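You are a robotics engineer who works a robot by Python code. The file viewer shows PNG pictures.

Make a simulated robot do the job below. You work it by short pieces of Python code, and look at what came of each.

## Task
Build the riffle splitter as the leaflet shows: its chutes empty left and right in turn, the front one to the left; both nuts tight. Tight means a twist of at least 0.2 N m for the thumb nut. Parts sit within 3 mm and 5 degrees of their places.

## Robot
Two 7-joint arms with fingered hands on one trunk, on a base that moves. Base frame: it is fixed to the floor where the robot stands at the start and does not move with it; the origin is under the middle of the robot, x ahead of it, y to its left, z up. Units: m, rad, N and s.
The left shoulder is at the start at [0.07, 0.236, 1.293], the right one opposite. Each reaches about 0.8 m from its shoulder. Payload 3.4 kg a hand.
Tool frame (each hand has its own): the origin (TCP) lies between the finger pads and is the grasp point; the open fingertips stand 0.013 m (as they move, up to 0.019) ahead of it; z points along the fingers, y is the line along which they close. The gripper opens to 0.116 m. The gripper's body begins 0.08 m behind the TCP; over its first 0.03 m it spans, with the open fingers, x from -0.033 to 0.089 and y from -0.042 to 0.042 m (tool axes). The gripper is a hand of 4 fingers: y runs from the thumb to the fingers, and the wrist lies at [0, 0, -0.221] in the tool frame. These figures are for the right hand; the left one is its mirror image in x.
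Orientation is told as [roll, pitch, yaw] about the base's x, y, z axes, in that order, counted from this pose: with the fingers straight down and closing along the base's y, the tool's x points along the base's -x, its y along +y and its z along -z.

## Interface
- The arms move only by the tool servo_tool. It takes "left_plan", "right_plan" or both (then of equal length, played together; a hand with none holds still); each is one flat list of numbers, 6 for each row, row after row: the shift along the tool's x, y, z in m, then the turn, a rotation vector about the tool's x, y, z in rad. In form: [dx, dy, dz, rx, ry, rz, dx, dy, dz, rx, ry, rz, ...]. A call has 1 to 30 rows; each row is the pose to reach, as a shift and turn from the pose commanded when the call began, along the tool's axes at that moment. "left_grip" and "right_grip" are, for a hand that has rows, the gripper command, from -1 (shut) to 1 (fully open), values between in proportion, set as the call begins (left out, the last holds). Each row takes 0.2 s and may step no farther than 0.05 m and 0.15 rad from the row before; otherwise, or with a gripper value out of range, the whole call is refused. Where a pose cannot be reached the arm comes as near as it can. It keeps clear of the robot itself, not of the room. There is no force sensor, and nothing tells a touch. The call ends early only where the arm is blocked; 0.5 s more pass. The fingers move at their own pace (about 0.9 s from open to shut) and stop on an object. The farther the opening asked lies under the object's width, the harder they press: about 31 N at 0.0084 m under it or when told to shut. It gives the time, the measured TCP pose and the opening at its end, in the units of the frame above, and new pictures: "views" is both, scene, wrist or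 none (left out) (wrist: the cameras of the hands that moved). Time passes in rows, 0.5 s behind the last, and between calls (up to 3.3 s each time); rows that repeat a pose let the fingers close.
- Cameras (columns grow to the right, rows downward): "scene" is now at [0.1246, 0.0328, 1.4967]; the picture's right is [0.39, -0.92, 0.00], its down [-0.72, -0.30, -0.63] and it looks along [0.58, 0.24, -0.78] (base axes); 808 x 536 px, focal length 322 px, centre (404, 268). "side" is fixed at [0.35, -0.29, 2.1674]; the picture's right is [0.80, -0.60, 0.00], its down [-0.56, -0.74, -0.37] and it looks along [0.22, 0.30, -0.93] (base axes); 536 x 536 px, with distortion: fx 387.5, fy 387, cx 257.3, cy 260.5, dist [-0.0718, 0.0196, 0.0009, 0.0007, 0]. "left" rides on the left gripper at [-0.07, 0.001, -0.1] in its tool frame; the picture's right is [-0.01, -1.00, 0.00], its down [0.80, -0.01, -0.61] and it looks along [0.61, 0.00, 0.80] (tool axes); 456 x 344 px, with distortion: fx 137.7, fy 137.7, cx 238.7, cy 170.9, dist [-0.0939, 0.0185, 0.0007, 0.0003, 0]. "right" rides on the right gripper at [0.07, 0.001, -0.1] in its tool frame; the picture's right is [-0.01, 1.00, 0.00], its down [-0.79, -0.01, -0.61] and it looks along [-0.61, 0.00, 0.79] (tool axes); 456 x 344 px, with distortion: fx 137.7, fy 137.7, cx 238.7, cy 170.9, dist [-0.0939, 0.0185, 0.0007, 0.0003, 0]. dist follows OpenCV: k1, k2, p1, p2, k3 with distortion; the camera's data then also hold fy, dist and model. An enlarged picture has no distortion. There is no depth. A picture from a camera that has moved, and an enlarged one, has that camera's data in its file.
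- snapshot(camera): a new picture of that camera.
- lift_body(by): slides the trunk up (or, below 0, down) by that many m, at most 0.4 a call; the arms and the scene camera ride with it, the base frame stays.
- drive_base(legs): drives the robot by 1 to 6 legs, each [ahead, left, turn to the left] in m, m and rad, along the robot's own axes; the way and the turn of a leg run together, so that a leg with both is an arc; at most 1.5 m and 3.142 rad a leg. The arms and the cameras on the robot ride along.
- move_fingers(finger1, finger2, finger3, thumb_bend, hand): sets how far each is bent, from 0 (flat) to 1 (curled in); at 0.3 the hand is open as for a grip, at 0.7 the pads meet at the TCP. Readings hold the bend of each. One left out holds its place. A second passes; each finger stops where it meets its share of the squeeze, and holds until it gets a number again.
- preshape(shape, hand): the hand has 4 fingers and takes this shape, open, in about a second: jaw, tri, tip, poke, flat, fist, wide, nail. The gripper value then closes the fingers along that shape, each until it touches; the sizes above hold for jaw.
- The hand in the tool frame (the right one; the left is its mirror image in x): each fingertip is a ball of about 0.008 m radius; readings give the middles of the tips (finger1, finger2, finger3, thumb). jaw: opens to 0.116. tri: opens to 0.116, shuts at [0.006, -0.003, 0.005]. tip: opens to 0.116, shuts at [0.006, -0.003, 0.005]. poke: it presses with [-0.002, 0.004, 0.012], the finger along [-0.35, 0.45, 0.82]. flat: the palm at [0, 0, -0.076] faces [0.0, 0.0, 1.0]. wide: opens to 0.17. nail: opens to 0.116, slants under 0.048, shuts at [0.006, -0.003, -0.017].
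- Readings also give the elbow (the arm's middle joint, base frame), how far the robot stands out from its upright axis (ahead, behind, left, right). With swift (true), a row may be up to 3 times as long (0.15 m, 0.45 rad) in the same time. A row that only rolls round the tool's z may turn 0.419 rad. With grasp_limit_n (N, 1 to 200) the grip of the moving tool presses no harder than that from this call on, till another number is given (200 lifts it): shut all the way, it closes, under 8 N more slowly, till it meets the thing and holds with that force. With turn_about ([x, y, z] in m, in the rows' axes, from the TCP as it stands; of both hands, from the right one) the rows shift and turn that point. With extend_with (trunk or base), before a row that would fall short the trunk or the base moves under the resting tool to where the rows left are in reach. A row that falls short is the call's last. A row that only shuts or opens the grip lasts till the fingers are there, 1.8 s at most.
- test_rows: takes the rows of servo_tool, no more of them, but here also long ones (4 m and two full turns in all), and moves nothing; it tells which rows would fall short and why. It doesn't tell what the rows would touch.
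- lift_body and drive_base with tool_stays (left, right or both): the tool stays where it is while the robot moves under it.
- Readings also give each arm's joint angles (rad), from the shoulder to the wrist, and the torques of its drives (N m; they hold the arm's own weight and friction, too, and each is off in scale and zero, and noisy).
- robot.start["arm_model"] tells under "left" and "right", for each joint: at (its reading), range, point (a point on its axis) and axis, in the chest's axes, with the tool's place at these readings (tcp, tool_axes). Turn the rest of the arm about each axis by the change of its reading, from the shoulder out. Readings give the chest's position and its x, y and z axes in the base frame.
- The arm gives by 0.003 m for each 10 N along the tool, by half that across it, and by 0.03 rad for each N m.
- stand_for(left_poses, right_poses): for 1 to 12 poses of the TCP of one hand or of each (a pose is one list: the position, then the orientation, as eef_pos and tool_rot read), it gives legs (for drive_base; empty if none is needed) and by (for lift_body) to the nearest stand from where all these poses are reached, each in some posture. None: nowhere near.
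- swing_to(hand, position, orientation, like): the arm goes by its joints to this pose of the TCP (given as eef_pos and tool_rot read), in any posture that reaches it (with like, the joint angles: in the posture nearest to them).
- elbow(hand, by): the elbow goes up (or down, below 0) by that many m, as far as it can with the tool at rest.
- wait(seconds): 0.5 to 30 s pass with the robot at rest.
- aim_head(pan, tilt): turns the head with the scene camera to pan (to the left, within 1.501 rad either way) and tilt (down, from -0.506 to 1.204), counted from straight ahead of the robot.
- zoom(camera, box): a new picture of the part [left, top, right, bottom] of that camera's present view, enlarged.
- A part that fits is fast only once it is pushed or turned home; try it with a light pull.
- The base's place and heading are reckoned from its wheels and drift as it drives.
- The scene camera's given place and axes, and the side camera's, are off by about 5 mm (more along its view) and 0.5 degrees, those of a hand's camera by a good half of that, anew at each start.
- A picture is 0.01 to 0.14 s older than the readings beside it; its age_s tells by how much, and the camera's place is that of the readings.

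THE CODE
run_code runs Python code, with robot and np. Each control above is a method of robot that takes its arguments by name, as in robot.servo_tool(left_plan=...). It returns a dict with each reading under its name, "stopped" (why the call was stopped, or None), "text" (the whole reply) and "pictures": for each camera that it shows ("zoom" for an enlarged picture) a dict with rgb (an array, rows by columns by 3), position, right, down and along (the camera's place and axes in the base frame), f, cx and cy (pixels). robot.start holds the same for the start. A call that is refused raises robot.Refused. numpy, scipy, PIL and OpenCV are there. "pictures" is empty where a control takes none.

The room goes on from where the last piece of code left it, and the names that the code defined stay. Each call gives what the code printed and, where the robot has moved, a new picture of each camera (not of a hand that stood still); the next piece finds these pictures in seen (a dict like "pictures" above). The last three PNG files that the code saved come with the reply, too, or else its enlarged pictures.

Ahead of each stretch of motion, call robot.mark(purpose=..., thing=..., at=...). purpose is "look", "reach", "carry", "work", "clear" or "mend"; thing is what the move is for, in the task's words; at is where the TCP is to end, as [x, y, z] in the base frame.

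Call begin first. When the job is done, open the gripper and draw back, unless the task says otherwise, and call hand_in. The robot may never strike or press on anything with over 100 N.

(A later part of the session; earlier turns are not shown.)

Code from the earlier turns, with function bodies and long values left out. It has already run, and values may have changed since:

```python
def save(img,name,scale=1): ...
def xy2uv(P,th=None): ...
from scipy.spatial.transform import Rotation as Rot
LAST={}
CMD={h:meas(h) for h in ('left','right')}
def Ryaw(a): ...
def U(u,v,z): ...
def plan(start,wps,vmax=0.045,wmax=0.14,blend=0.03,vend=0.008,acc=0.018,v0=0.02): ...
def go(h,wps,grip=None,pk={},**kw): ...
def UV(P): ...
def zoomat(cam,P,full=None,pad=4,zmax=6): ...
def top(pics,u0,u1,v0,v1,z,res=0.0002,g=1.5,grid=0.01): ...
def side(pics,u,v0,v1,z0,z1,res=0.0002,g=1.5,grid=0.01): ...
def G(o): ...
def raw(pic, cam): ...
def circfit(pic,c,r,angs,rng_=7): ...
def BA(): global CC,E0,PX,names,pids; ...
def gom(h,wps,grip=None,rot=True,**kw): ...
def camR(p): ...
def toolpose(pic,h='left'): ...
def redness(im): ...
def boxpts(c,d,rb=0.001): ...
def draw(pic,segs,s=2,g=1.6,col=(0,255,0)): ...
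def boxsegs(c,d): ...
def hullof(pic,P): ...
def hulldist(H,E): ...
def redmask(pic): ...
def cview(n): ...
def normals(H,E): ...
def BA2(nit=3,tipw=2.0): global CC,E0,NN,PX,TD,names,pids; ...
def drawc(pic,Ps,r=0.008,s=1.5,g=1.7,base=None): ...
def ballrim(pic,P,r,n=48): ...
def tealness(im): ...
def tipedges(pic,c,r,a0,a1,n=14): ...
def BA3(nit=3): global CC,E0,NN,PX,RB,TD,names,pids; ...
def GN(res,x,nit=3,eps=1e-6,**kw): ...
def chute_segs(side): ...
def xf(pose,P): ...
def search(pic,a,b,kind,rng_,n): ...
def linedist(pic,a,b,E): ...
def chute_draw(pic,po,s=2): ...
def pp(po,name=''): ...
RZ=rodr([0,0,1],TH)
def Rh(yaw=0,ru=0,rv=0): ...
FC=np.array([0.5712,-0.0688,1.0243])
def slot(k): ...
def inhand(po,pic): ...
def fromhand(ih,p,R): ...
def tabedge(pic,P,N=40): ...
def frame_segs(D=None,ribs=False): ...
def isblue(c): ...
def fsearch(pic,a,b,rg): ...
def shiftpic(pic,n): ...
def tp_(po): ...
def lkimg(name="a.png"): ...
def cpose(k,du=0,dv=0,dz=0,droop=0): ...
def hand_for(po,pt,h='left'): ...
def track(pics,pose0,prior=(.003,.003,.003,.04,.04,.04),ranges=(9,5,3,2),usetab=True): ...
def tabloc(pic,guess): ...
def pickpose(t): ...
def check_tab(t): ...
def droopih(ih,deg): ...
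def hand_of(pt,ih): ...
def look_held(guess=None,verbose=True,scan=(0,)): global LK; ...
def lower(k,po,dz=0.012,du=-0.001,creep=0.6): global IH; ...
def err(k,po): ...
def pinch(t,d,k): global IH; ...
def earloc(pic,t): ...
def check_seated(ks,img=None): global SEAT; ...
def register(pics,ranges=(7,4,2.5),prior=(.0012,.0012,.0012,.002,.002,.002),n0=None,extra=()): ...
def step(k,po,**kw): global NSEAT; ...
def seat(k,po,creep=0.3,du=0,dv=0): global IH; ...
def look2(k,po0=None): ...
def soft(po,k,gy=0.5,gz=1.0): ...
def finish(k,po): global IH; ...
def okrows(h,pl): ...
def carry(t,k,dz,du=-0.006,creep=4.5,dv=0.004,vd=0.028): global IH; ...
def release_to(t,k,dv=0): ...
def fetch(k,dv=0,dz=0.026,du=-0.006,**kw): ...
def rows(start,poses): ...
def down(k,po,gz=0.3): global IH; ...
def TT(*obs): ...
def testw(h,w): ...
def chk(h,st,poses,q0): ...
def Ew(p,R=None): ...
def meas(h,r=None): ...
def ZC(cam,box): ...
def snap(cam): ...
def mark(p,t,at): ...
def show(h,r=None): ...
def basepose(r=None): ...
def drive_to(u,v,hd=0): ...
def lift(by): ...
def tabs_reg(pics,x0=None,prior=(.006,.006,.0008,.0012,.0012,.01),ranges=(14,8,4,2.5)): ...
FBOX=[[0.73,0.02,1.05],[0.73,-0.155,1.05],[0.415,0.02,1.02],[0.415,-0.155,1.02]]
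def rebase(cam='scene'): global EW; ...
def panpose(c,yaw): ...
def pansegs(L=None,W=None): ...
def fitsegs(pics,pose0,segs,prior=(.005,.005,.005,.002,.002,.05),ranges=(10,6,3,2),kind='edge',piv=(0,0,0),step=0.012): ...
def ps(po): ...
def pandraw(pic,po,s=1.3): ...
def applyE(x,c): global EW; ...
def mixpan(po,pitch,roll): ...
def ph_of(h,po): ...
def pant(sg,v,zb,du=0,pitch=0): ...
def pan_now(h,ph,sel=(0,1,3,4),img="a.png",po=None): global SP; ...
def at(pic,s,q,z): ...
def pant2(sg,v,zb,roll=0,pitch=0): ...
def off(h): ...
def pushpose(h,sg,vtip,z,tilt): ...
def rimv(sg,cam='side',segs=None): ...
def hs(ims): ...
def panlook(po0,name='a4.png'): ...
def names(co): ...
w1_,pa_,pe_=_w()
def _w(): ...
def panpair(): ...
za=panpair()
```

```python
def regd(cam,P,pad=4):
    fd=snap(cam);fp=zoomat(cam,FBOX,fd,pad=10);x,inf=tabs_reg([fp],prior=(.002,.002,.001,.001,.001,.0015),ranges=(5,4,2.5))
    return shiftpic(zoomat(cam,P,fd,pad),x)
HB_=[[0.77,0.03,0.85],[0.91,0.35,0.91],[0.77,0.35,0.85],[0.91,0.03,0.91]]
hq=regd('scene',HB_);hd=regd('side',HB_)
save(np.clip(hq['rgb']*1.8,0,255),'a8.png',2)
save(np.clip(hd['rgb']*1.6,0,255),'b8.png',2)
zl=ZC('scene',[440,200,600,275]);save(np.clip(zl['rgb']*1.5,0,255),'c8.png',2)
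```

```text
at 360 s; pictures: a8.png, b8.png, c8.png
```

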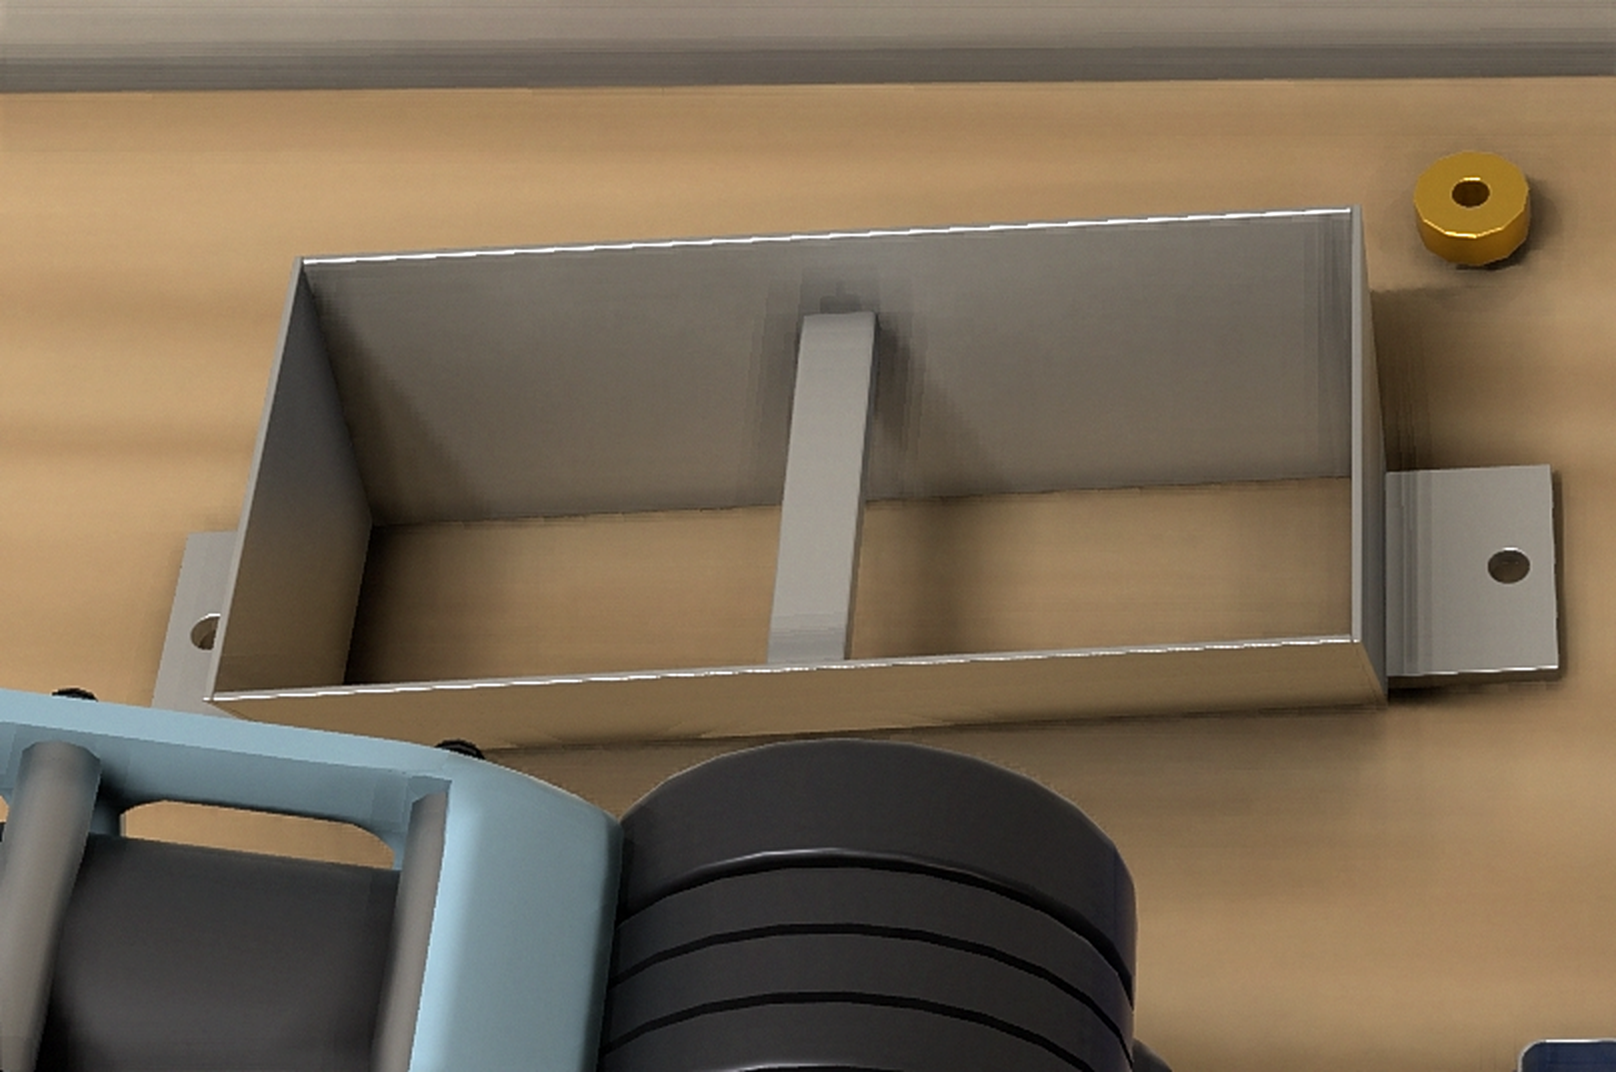

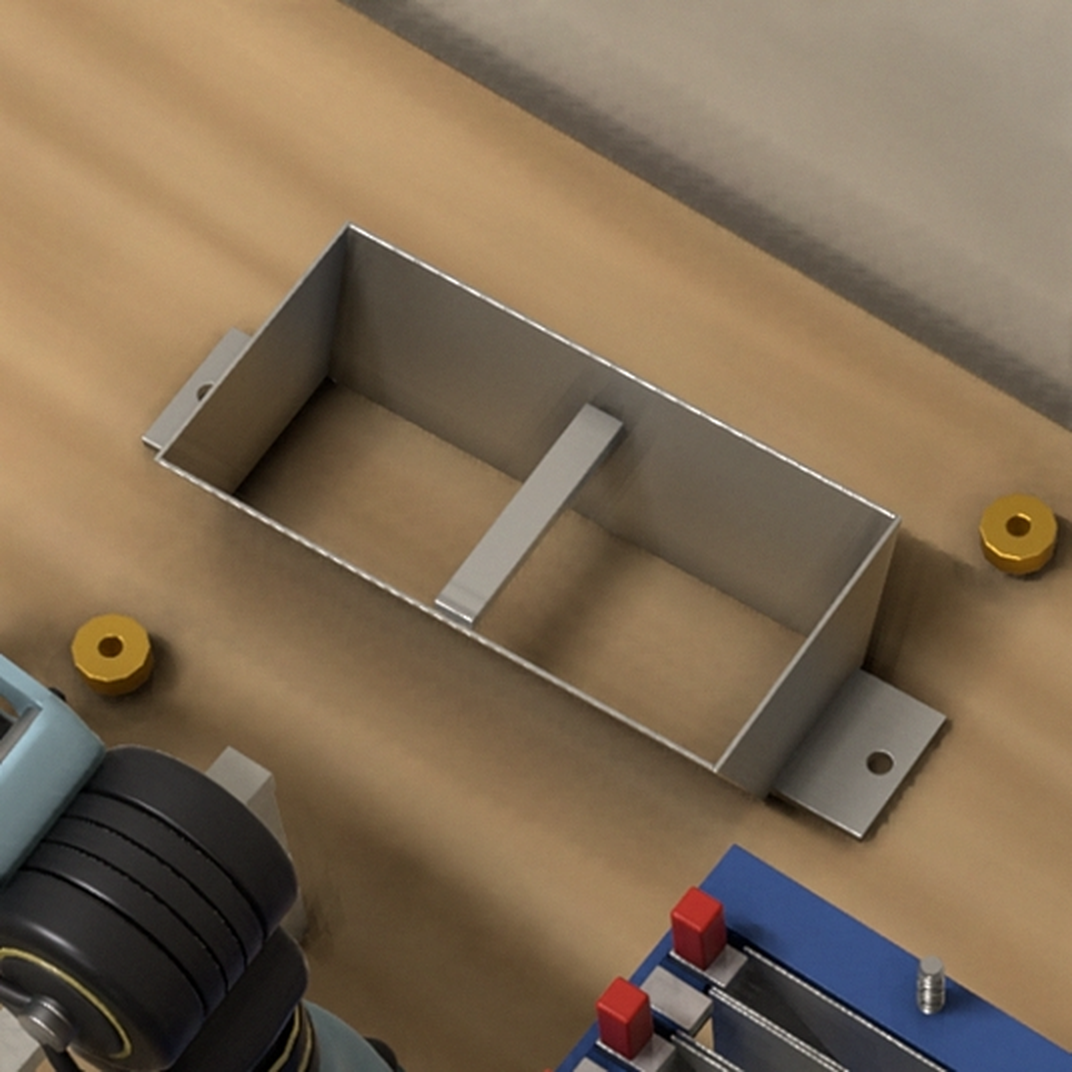

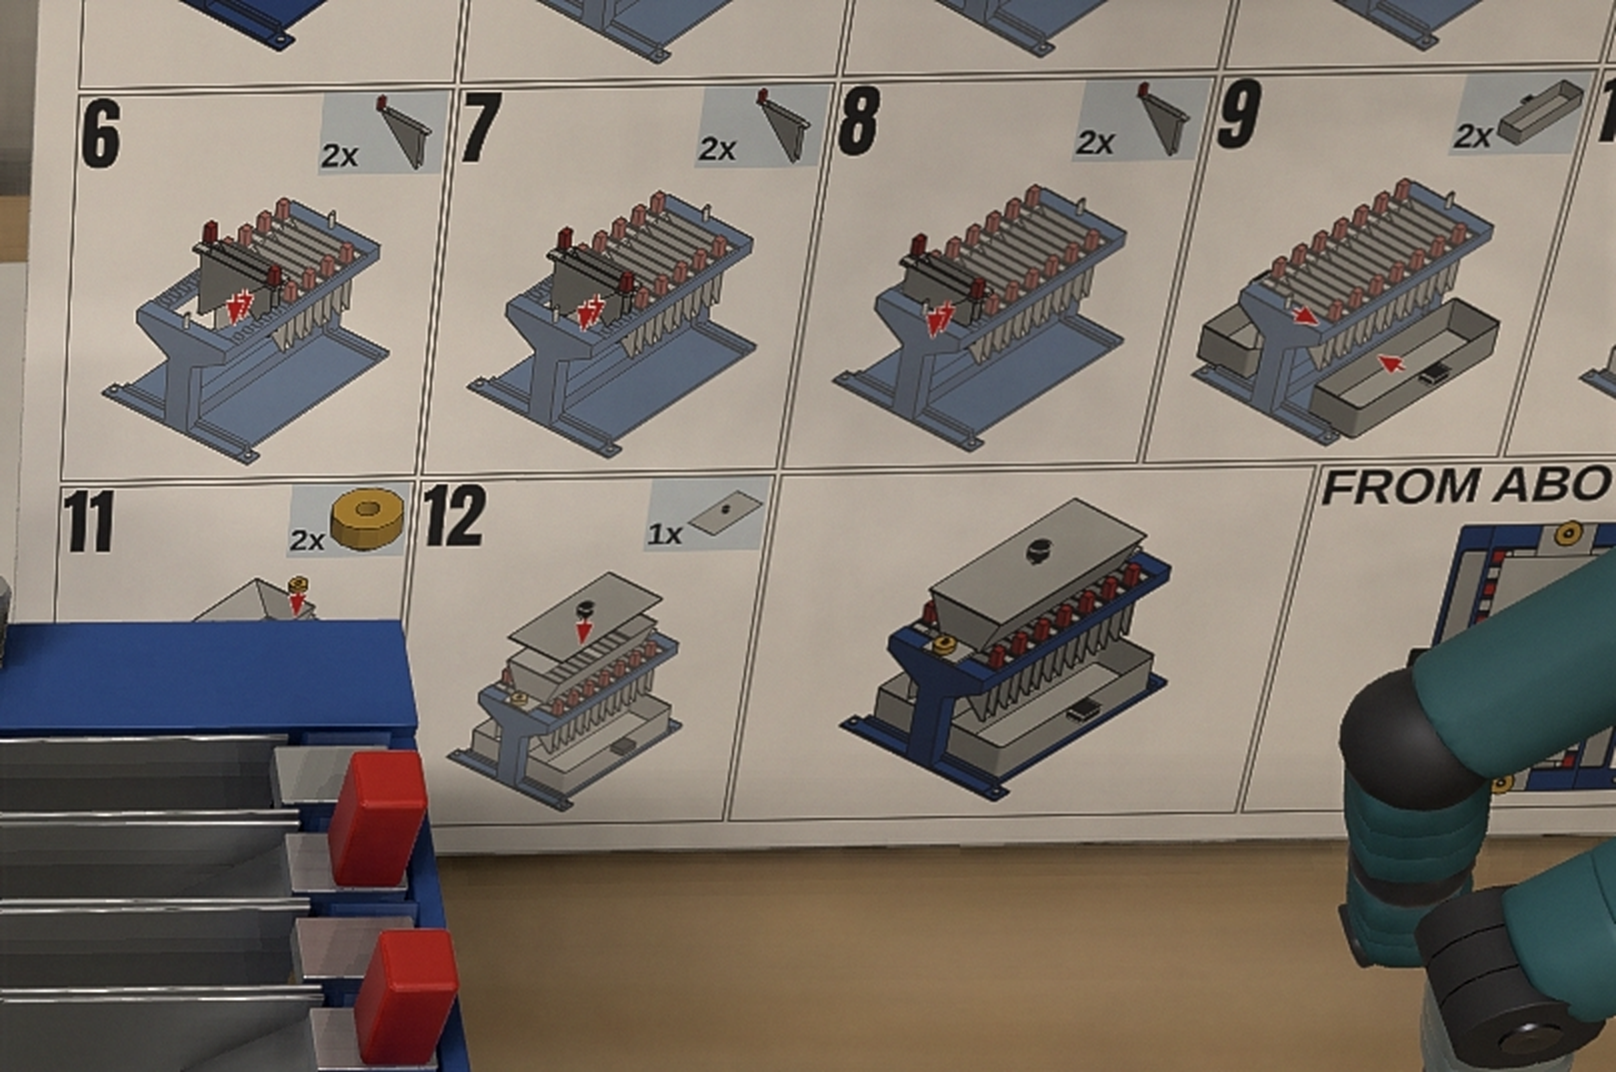

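```python
for nm,a_,b_ in [('BL',(299,257),(349,223)),('BR',(1360,206),(901,519)),('FL',(205,699),(156,458)),('FR',(1359,642),(717,772)),
   ('bar far L',(805,314),(590,404)),('bar far R',(876,312),(621,420)),('holeR',(1509,565),(880,762)),('tabR far',(1550,465),(946,717)),('tabR near',(1559,667),(861,834)),
   ('tabL far',(189,533),(234,329)),('bot BL in',(372,526),(332,378)),('bot FR',(1388,704),(765,797)),('nut2',(1471,192),(1018,524))]:
    print(nm,TT((hq,2,a_),(hd,2,b_)))
print('bar near',at(hd,2,(437,602),0.897),at(hd,2,(470,619),0.897))
print('hole',at(hq,2,(1488,565),0.853),at(hq,2,(1530,565),0.853))
hz=zoomat('side',[[0.80,0.17,0.89],[0.89,0.20,0.90]]);save(np.clip(hz['rgb']*1.6,0,255),'a9.png',2)
hz2=zoomat('scene',[[0.42,-0.08,1.02],[0.44,-0.06,1.05]]);save(np.clip(hz2['rgb'][150:390,280:530]*2,0,255),'b9.png',4)
hz3=zoomat('scene',[[0.70,-0.08,1.02],[0.72,-0.06,1.05]]);save(np.clip(hz3['rgb'][150:390,280:530]*1.6,0,255),'c9.png',4)
```

```text
BL (array([0.8932, 0.3017, 0.9099]), [0.0006, 0.0006])
BR (array([0.9059, 0.0751, 0.9081]), [0.0005, 0.0005])
FL (array([0.7803, 0.2982, 0.9065]), [0.0003, 0.0003])
FR (array([0.7917, 0.0698, 0.9057]), [0.0003, 0.0003])
bar far L (array([0.8906, 0.1965, 0.8923]), [0.0008, 0.0008])
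bar far R (array([0.8895, 0.1814, 0.8949]), [0.0004, 0.0004])
holeR (array([0.8505, 0.045 , 0.8523]), [0.0003, 0.0003])
tabR far (array([0.8784, 0.0365, 0.8523]), [0.0004, 0.0004])
tabR near (array([0.8232, 0.0337, 0.8525]), [0.0002, 0.0002])
tabL far (array([0.862 , 0.3384, 0.8539]), [0.0009, 0.0009])
bot BL in (array([0.8705, 0.3019, 0.8444]), [0.0013, 0.0013])
bot FR (array([0.8189, 0.0713, 0.8456]), [0.0004, 0.0004])
nut2 (array([0.9513, 0.0562, 0.8631]), [0.0001, 0.0001])
bar near [0.794 0.189 0.897] [0.7951 0.1758 0.897 ]
hole [0.8503 0.0497 0.853 ] [0.8502 0.0405 0.853 ]
at 360 s; pictures: a9.png, b9.png, c9.png
```

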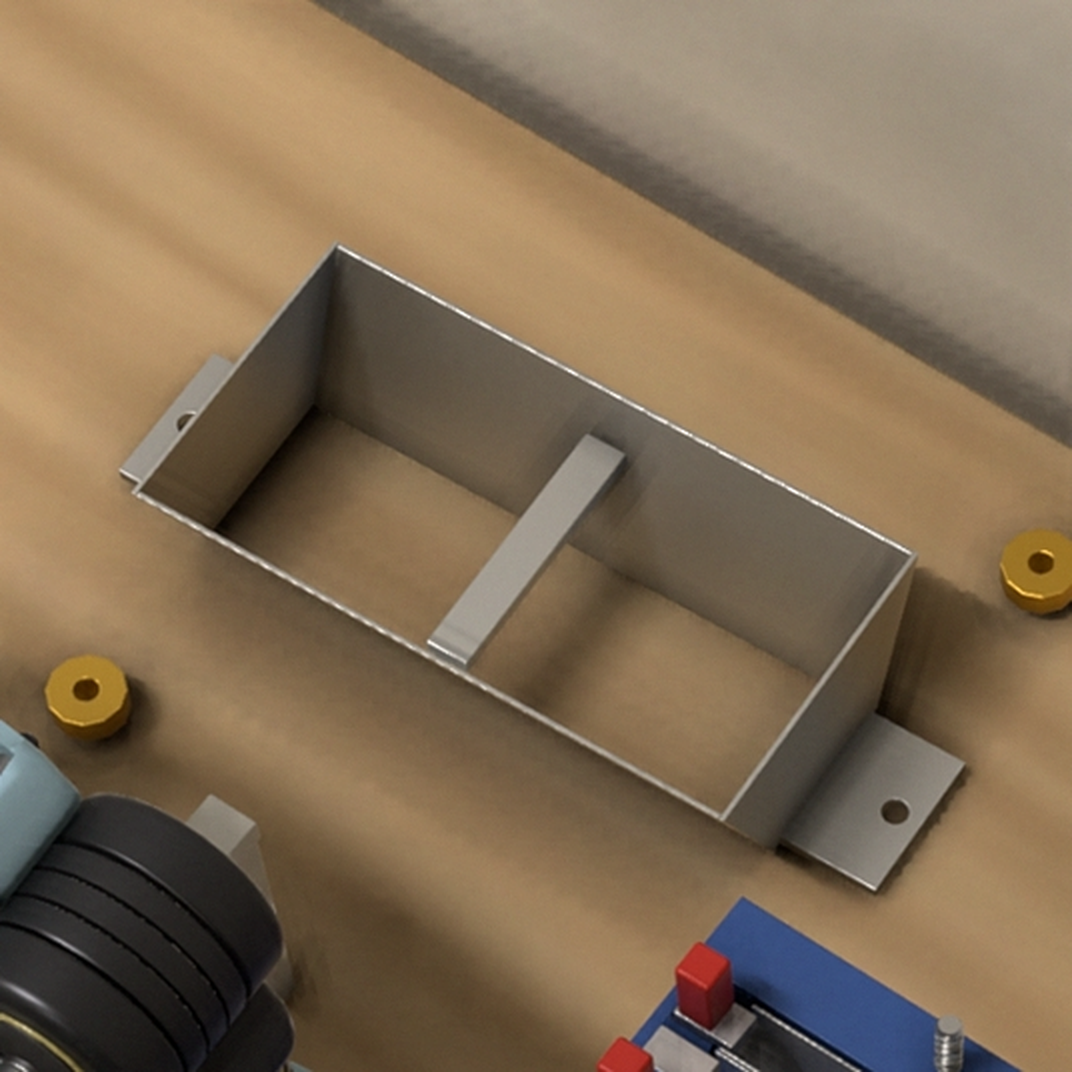

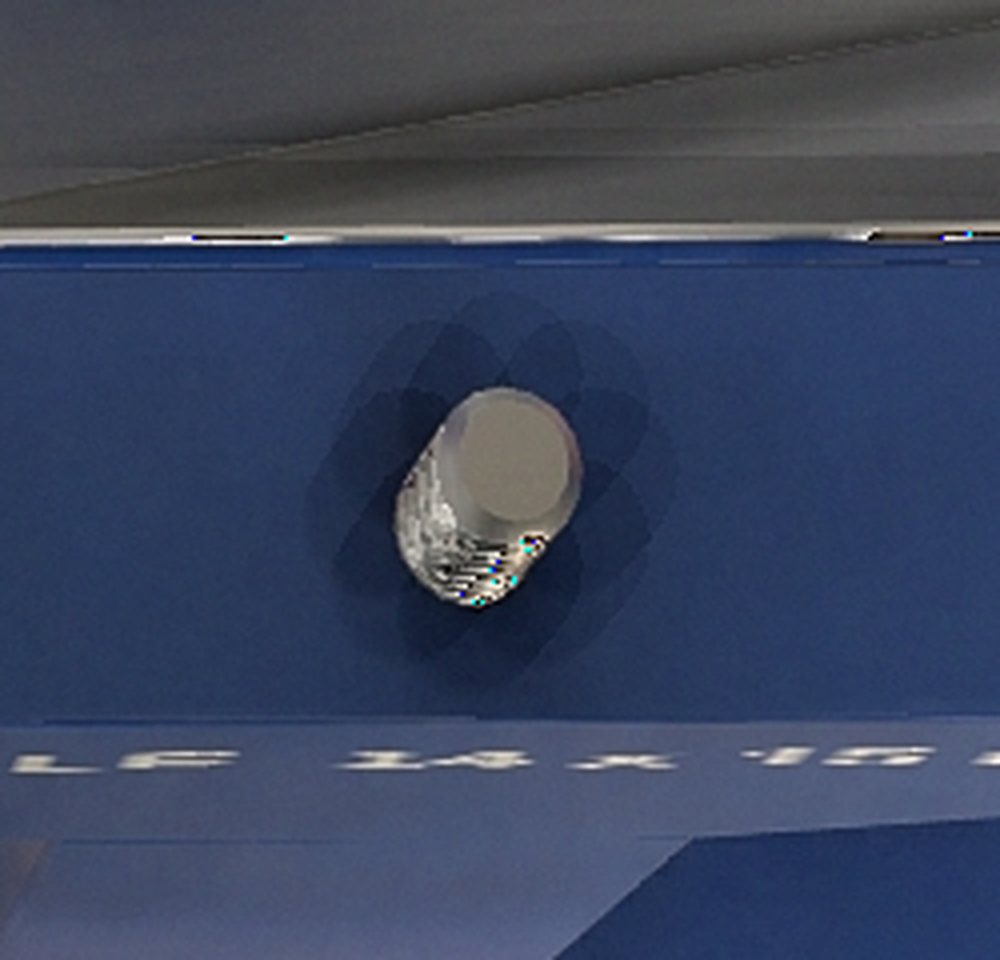

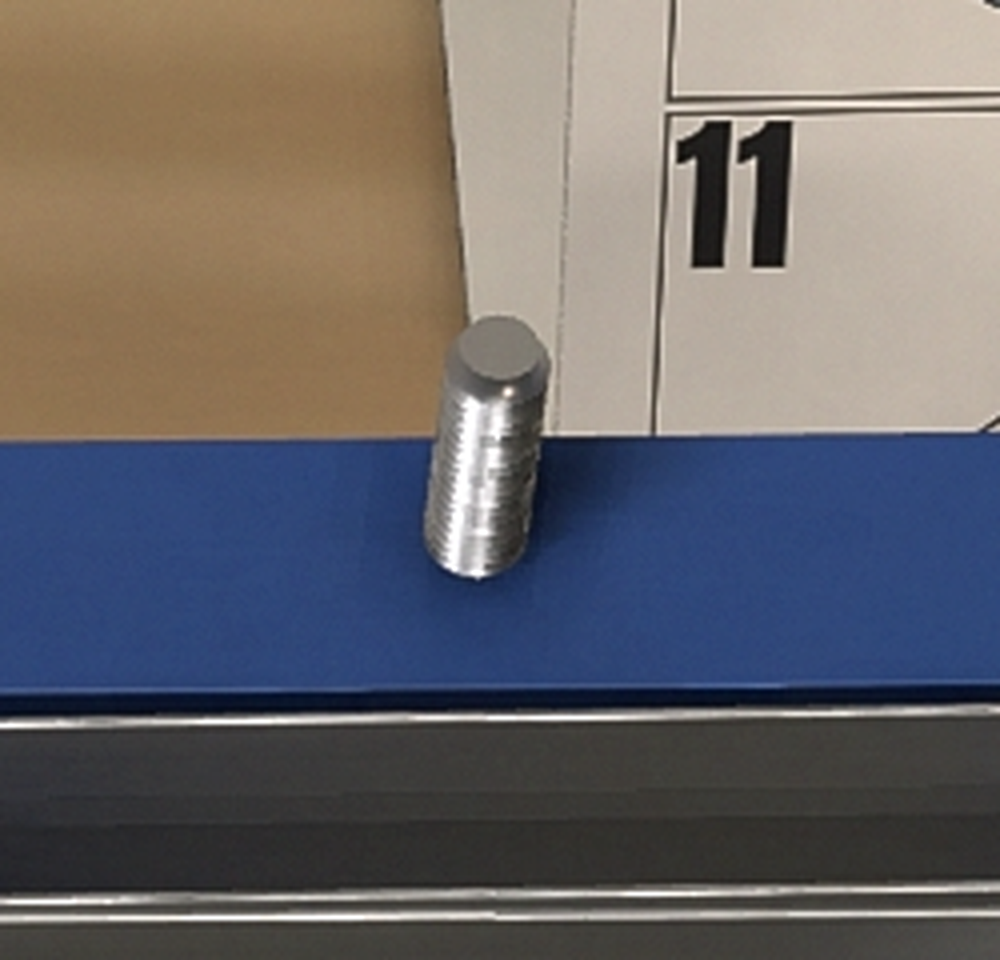

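```python
HL,HWD,HH=0.2275,0.114,0.058   # hopper: origin at the middle of its bottom, x along its length
def hopsegs(bar=True,tabs=True):
    L=HL/2;W=HWD/2;z=HH
    s=[((-L+.004,W,z),(L-.004,W,z)),((-L+.004,-W,z),(L-.004,-W,z)),((L,-W+.004,z),(L,W-.004,z)),((-L,-W+.004,z),(-L,W-.004,z))]
    if tabs:
        for g in(1,-1): s+=[((g*0.1515,-0.026,0.003),(g*0.1515,0.026,0.003)),((g*0.122,0.0277,0.003),(g*0.150,0.0277,0.003)),((g*0.122,-0.0277,0.003),(g*0.150,-0.0277,0.003))]
    if bar: s+=[((0.0068,-0.045,0.0455),(0.0068,0.045,0.0455)),((-0.0068,-0.045,0.0455),(-0.0068,0.045,0.0455))]
    return s
def hopdraw(pic,po,s=1.3,g=1.6,**k):
    sg=[tuple(xf(po,q[:2])) for q in hopsegs(**k)]
    for g_ in(1,-1):
        c=[(g_*0.141+0.0046*np.cos(a),0.0046*np.sin(a),0.003) for a in np.linspace(0,2*np.pi,13)];c=xf(po,c);sg+=list(zip(c[:-1],c[1:]))
    return draw(pic,sg,s,g)
hp0=(np.array([0.8428,0.1862,0.8495]),Rot.from_euler('z',np.radians(93.03)).as_matrix())
def _w():
    o=RZ@[0.0035,0.002,0]
    a=pushpose('left',+1,0.135,0.905,5)
    w=[(a[0]+o,a[1],0.02),(U(0.575,0.10,0.995)+o,Ryaw(np.pi/2),0.035),(U(0.72,0.16,1.02)+o,Ryaw(np.pi/4)),(U(0.8428,0.1862,0.975)+o,Ryaw(np.radians(3))),(U(0.8428,0.1862,0.935)+o,Ryaw(np.radians(3)),0.02)]
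    okrows('left',plan(CMD['left'],w+[(U(0.8428,0.1862,0.893)+o,Ryaw(np.radians(3)))]))
    return w
w1_=_w()
mark('reach','hopper',U(0.8428,0.1862,0.895))
go('left',w1_,grip=G(0.04),pk=dict(blend=0.04,v0=0.01))
pw=snap('left');hq=regd('scene',HB_);hd=regd('side',HB_)
for pics in([pw],[hq,hd],[pw,hq,hd]):
    hp,inf=fitsegs(pics,hp0,hopsegs(),prior=(.005,.005,.001,.002,.002,.05),ranges=(8,5,3,2));print(inf,ps(hp))
save(hopdraw(pw,hp,2.5,1.3),'a10.png');save(hopdraw(hq,hp,1.6),'b10.png')
```

```text
left t 364.6 uvz [0.8425 0.1847 0.9363] rot [0.    0.001 0.05 ] err mm [-3.8 -3.5  1.3] rerr [-0.     0.001 -0.002] open 0.0388 q [ 1.37  0.38 -1.77  0.87 -1.54  1.25 -1.01] chestz 1.3118
{'n': 47, 'inl': 0.94} ([0.8462, 0.1861, 0.8503], [0.06, 0.01, 93.18])
{'n': 135, 'inl': 0.98} ([0.8417, 0.1855, 0.8507], [-0.33, -0.13, 92.96])
{'n': 181, 'inl': 0.99} ([0.8421, 0.1857, 0.8501], [-0.3, -0.12, 92.93])
at 365 s; pictures: scene, left, side, a10.png, b10.png
```

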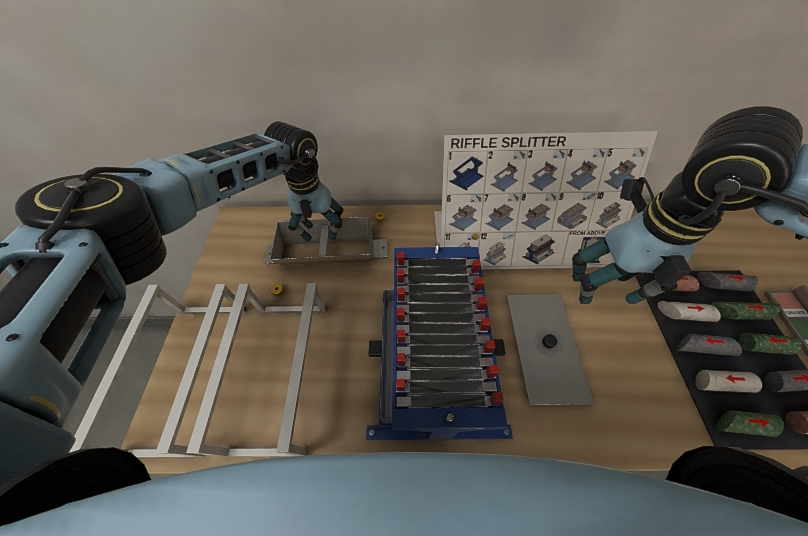

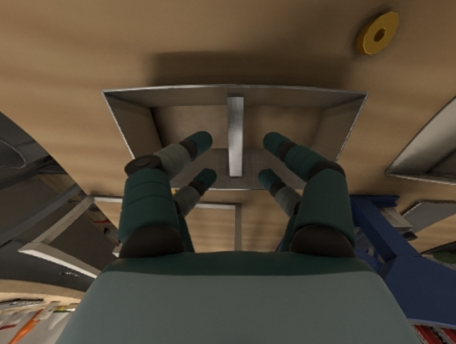

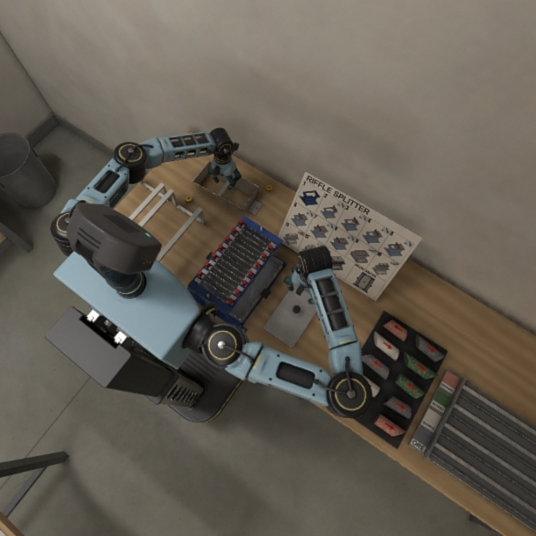

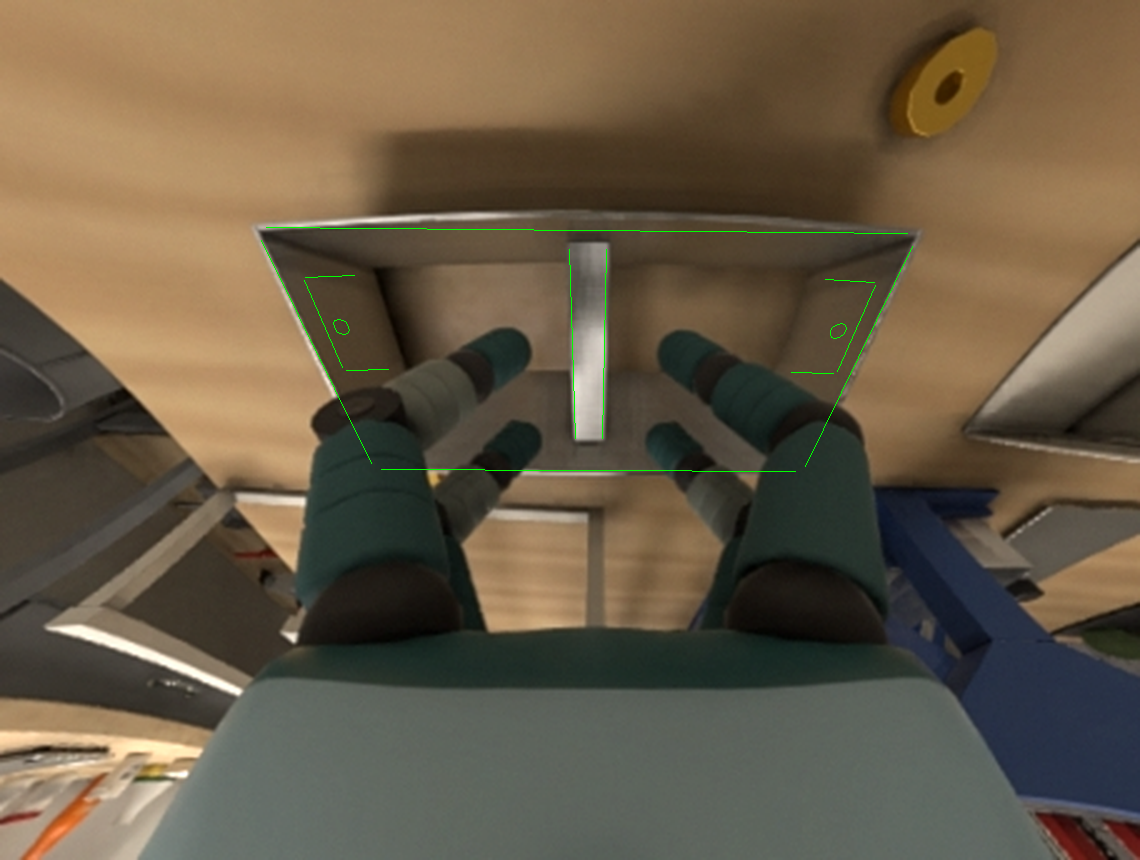

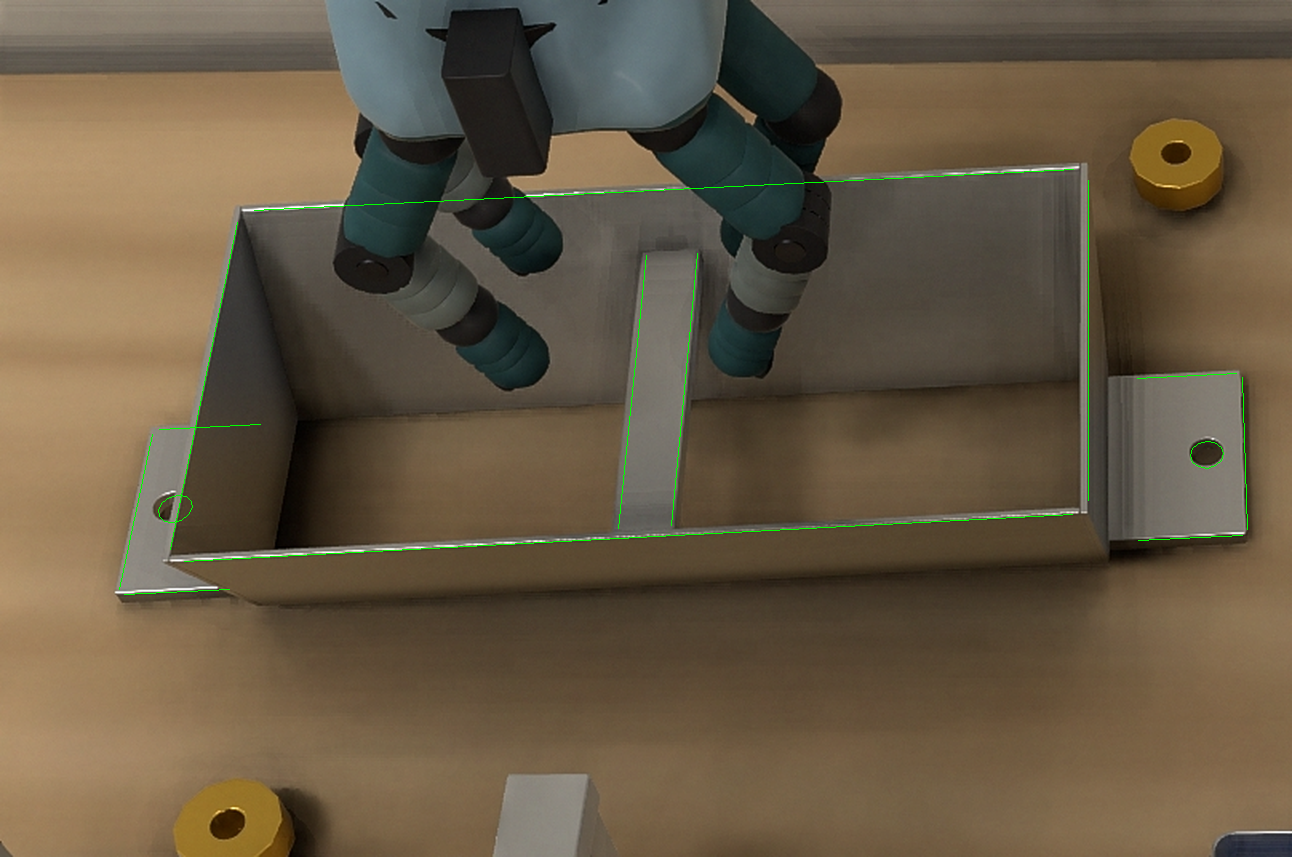

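```python
hpw,inf=fitsegs([pw],hp0,hopsegs(tabs=False),prior=(.005,.005,.003,.002,.002,.05),ranges=(8,5,3,2));print(inf,ps(hpw))
for z_ in(0.890,0.893,0.896,0.899):
    a_=hpw[1].T@(at(pw,2.5,(589,241),z_)-hpw[0]);b_=hpw[1].T@(at(pw,2.5,(589,441),z_)-hpw[0]);print(z_,a_.round(4),b_.round(4))
zb=ZC('left',[196,80,276,190]);save(np.clip(zb['rgb']*1.5,0,255),'a11.png',2.5)
zc=zoomat('side',[[0.80,0.17,0.89],[0.89,0.20,0.90]]);save(np.clip(zc['rgb'][180:360,180:360]*1.8,0,255),'b11.png',6)
zq=zoomat('scene',[[0.80,0.17,0.89],[0.89,0.20,0.90]]);save(np.clip(zq['rgb'][150:390,300:520]*1.8,0,255),'c11.png',4)
print({k:v for k,v in LAST.items() if 'left' in k and ('tip' in k or 'finger' in k or 'bend' in k or 'torq' in k)})
```

```text
{'n': 44, 'inl': 0.91} ([0.8462, 0.1863, 0.8504], [0.06, -0.02, 92.75])
0.89 [-0.0004 -0.0425  0.0397] [-0.0004  0.0557  0.0396]
0.893 [-0.0005 -0.043   0.0427] [-0.0005  0.0533  0.0426]
0.896 [-0.0005 -0.0434  0.0457] [-0.0005  0.0508  0.0456]
0.899 [-0.0007 -0.0439  0.0487] [-0.0005  0.0483  0.0486]
{'left_bend': [0.56, 0.56, 0.57, 0.57], 'left_fingertips': [[-0.0189, 0.0279, 0.0052], [0.0187, 0.0283, 0.0054], [0.0189, -0.0274, 0.0045], [-0.0176, -0.0278, 0.0053]], 'left_joint torques': [15.18, 0.16, 3.73, -1.37, 0.01, -0.1, 0.11]}
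at 365 s; pictures: a11.png, b11.png, c11.png
```

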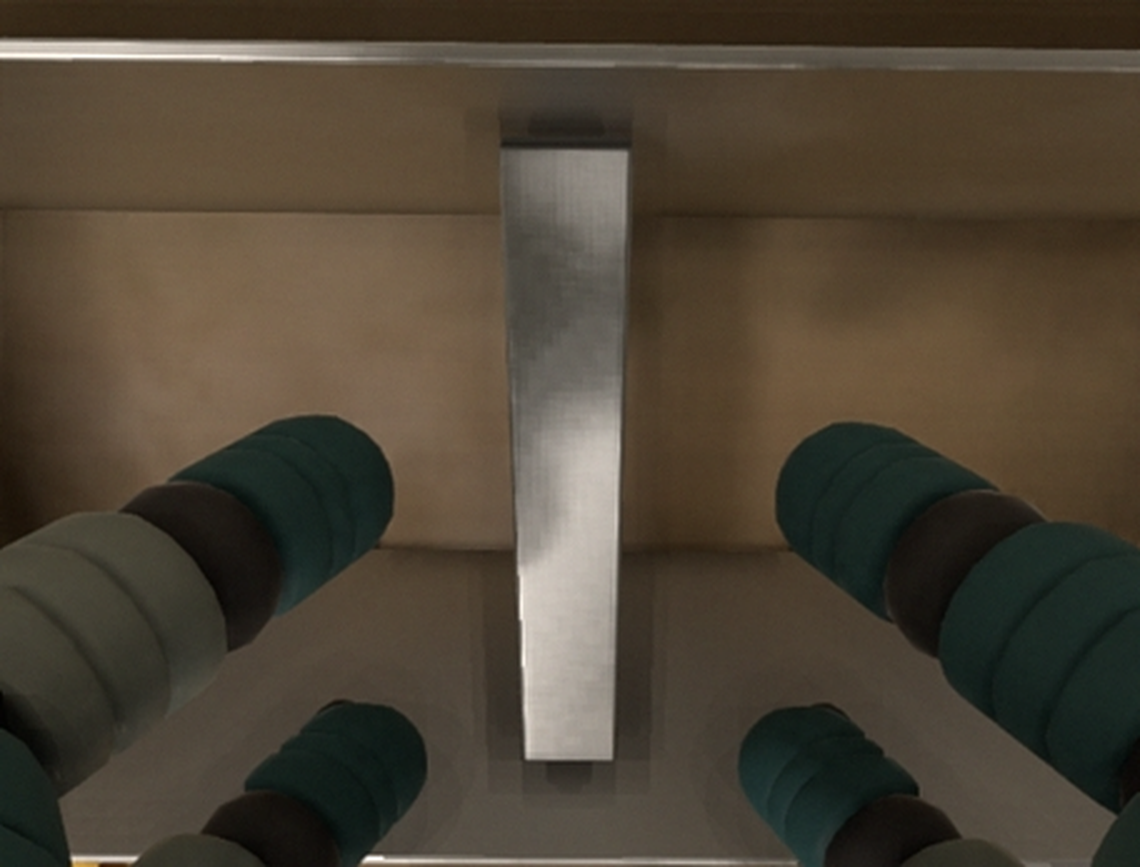

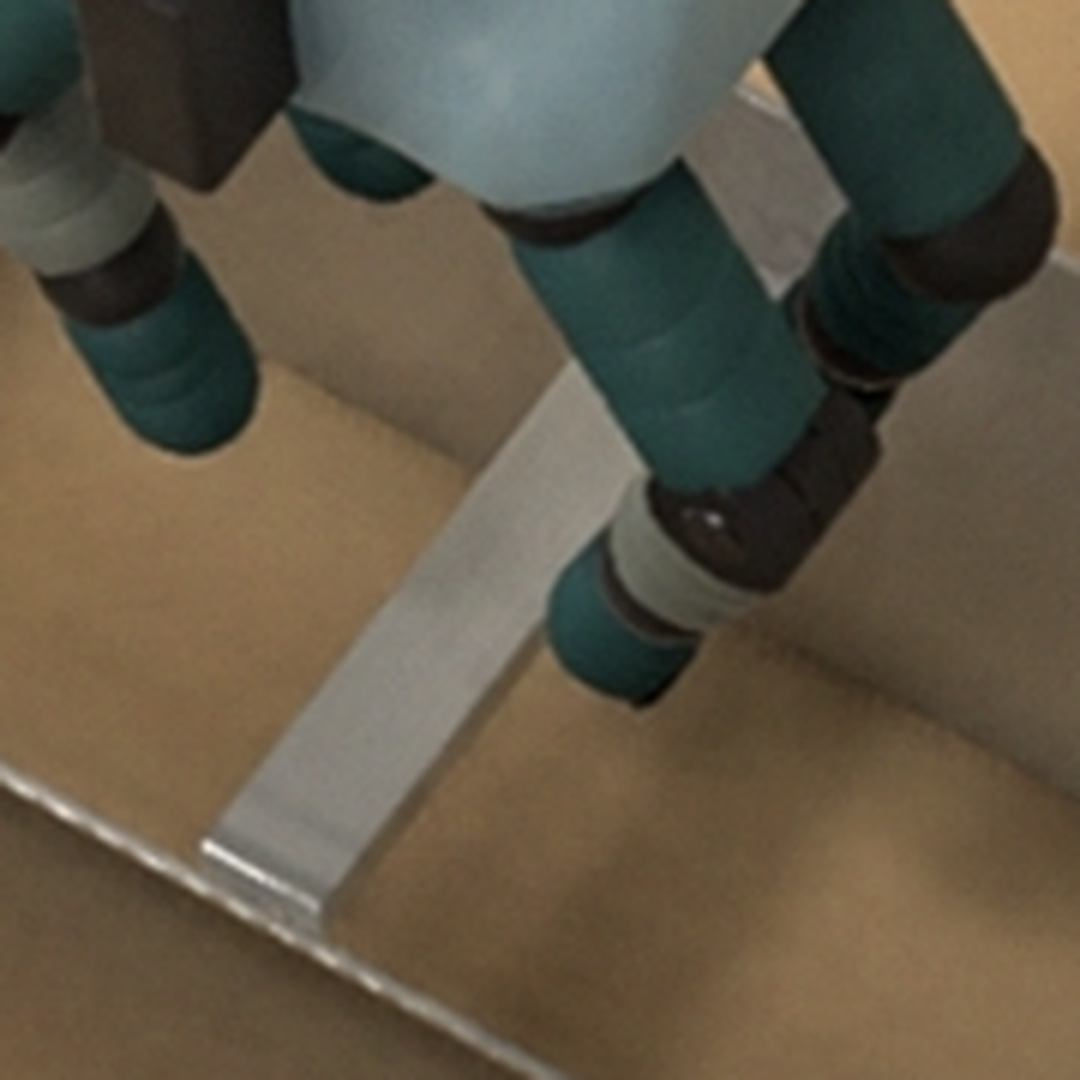

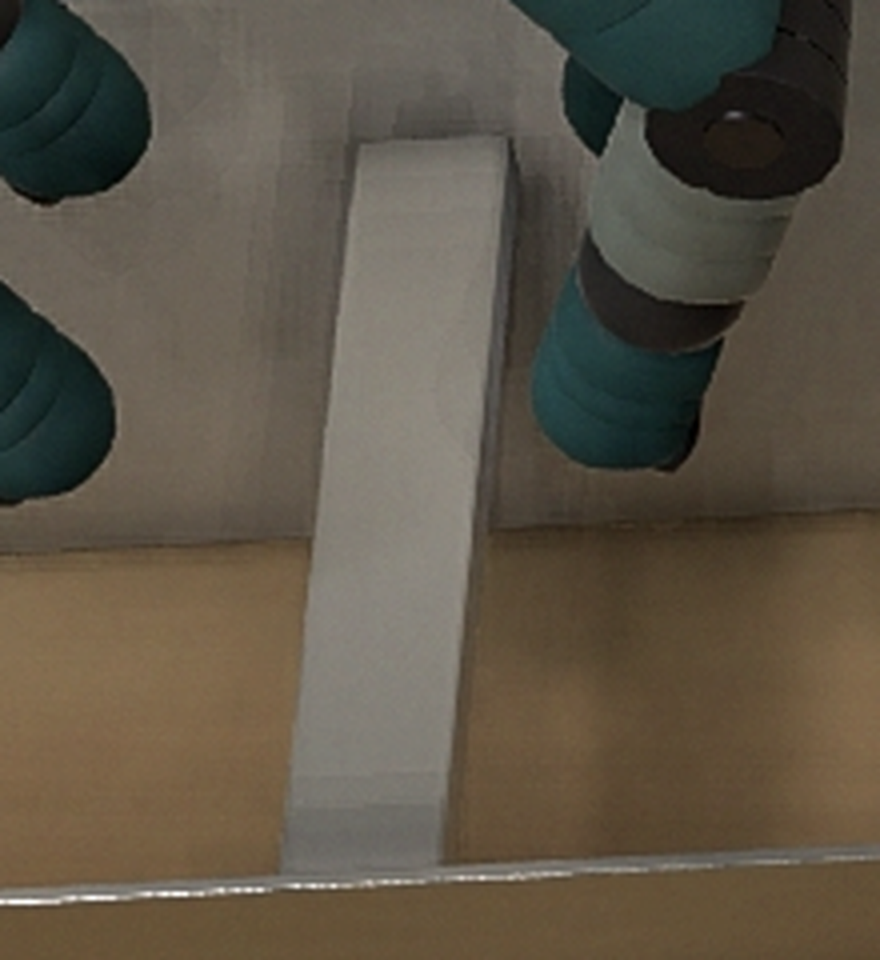

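```python
print('cam',xy2uv(zb['position']))
for z_ in(0.906,0.908,0.910):
    print(z_,'far rim outer',at(zb,2.5,(566,43),z_),'inner',at(zb,2.5,(566,65),z_),'near rim inner',at(zb,2.5,(566,857),z_))
for z_ in(0.893,0.896,0.899):
    print(z_,'bar',at(zb,2.5,(566,148),z_),at(zb,2.5,(570,760),z_),'width',at(zb,2.5,(501,148),z_)[1]-at(zb,2.5,(631,148),z_)[1])
print('bottom edges',at(zb,2.5,(566,214),0.85),at(zb,2.5,(566,550),0.85))
for z_ in(0.906,0.908,0.910):
    print(z_,[at(pw,2.5,q,z_).round(4) for q in[(254,227),(922,232)]])
```

```text
cam [0.9098 0.186  1.0339]
0.906 far rim outer [0.9001 0.1881 0.906 ] inner [0.8982 0.188  0.906 ] near rim inner [0.7824 0.1827 0.906 ]
0.908 far rim outer [0.9003 0.188  0.908 ] inner [0.8984 0.188  0.908 ] near rim inner [0.7844 0.1827 0.908 ]
0.91 far rim outer [0.9004 0.188  0.91  ] inner [0.8986 0.1879 0.91  ] near rim inner [0.7863 0.1828 0.91  ]
0.893 bar [0.8886 0.1878 0.893 ] [0.7933 0.1827 0.893 ] width 0.015600000000000003
0.896 bar [0.889  0.1878 0.896 ] [0.7958 0.1828 0.896 ] width 0.01529999999999998
0.899 bar [0.8895 0.1877 0.899 ] [0.7983 0.1828 0.899 ] width 0.014900000000000024
bottom edges [0.8726 0.1879 0.85  ] [0.8117 0.1851 0.85  ]
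0.906 [array([0.8929, 0.305 , 0.906 ]), array([0.9053, 0.0719, 0.906 ])]
0.908 [array([0.8932, 0.3031, 0.908 ]), array([0.9054, 0.0737, 0.908 ])]
0.91 [array([0.8935, 0.3013, 0.91  ]), array([0.9054, 0.0755, 0.91  ])]
at 365 s; pictures: none, as the robot has not moved
```

```python
tg_=U(0.8426,0.1855,0.8962)
mark('reach','hopper',tg_)
gom('left',[(tg_,Ryaw(np.radians(3)),0.015)],grip=G(0.032),pk=dict(v0=0.012,vend=0.004))
save(np.clip(ZC('left',[170,80,306,200])['rgb']*1.5,0,255),'a11.png',2)
save(np.clip(zoomat('scene',[[0.80,0.17,0.89],[0.89,0.20,0.90]])['rgb'][100:440,250:570]*1.8,0,255),'c11.png',3)
```

```text
left t 365.8 uvz [0.8436 0.187  0.8962] rot [0.    0.001 0.05 ] err mm [-2.9 -2.   1.3] rerr [-0.001  0.002 -0.004] open 0.0312 q [ 1.29  0.3  -1.77  0.71 -1.54  1.18 -1.09] chestz 1.3118
at 366 s; pictures: scene, left, side, a11.png, c11.png
```

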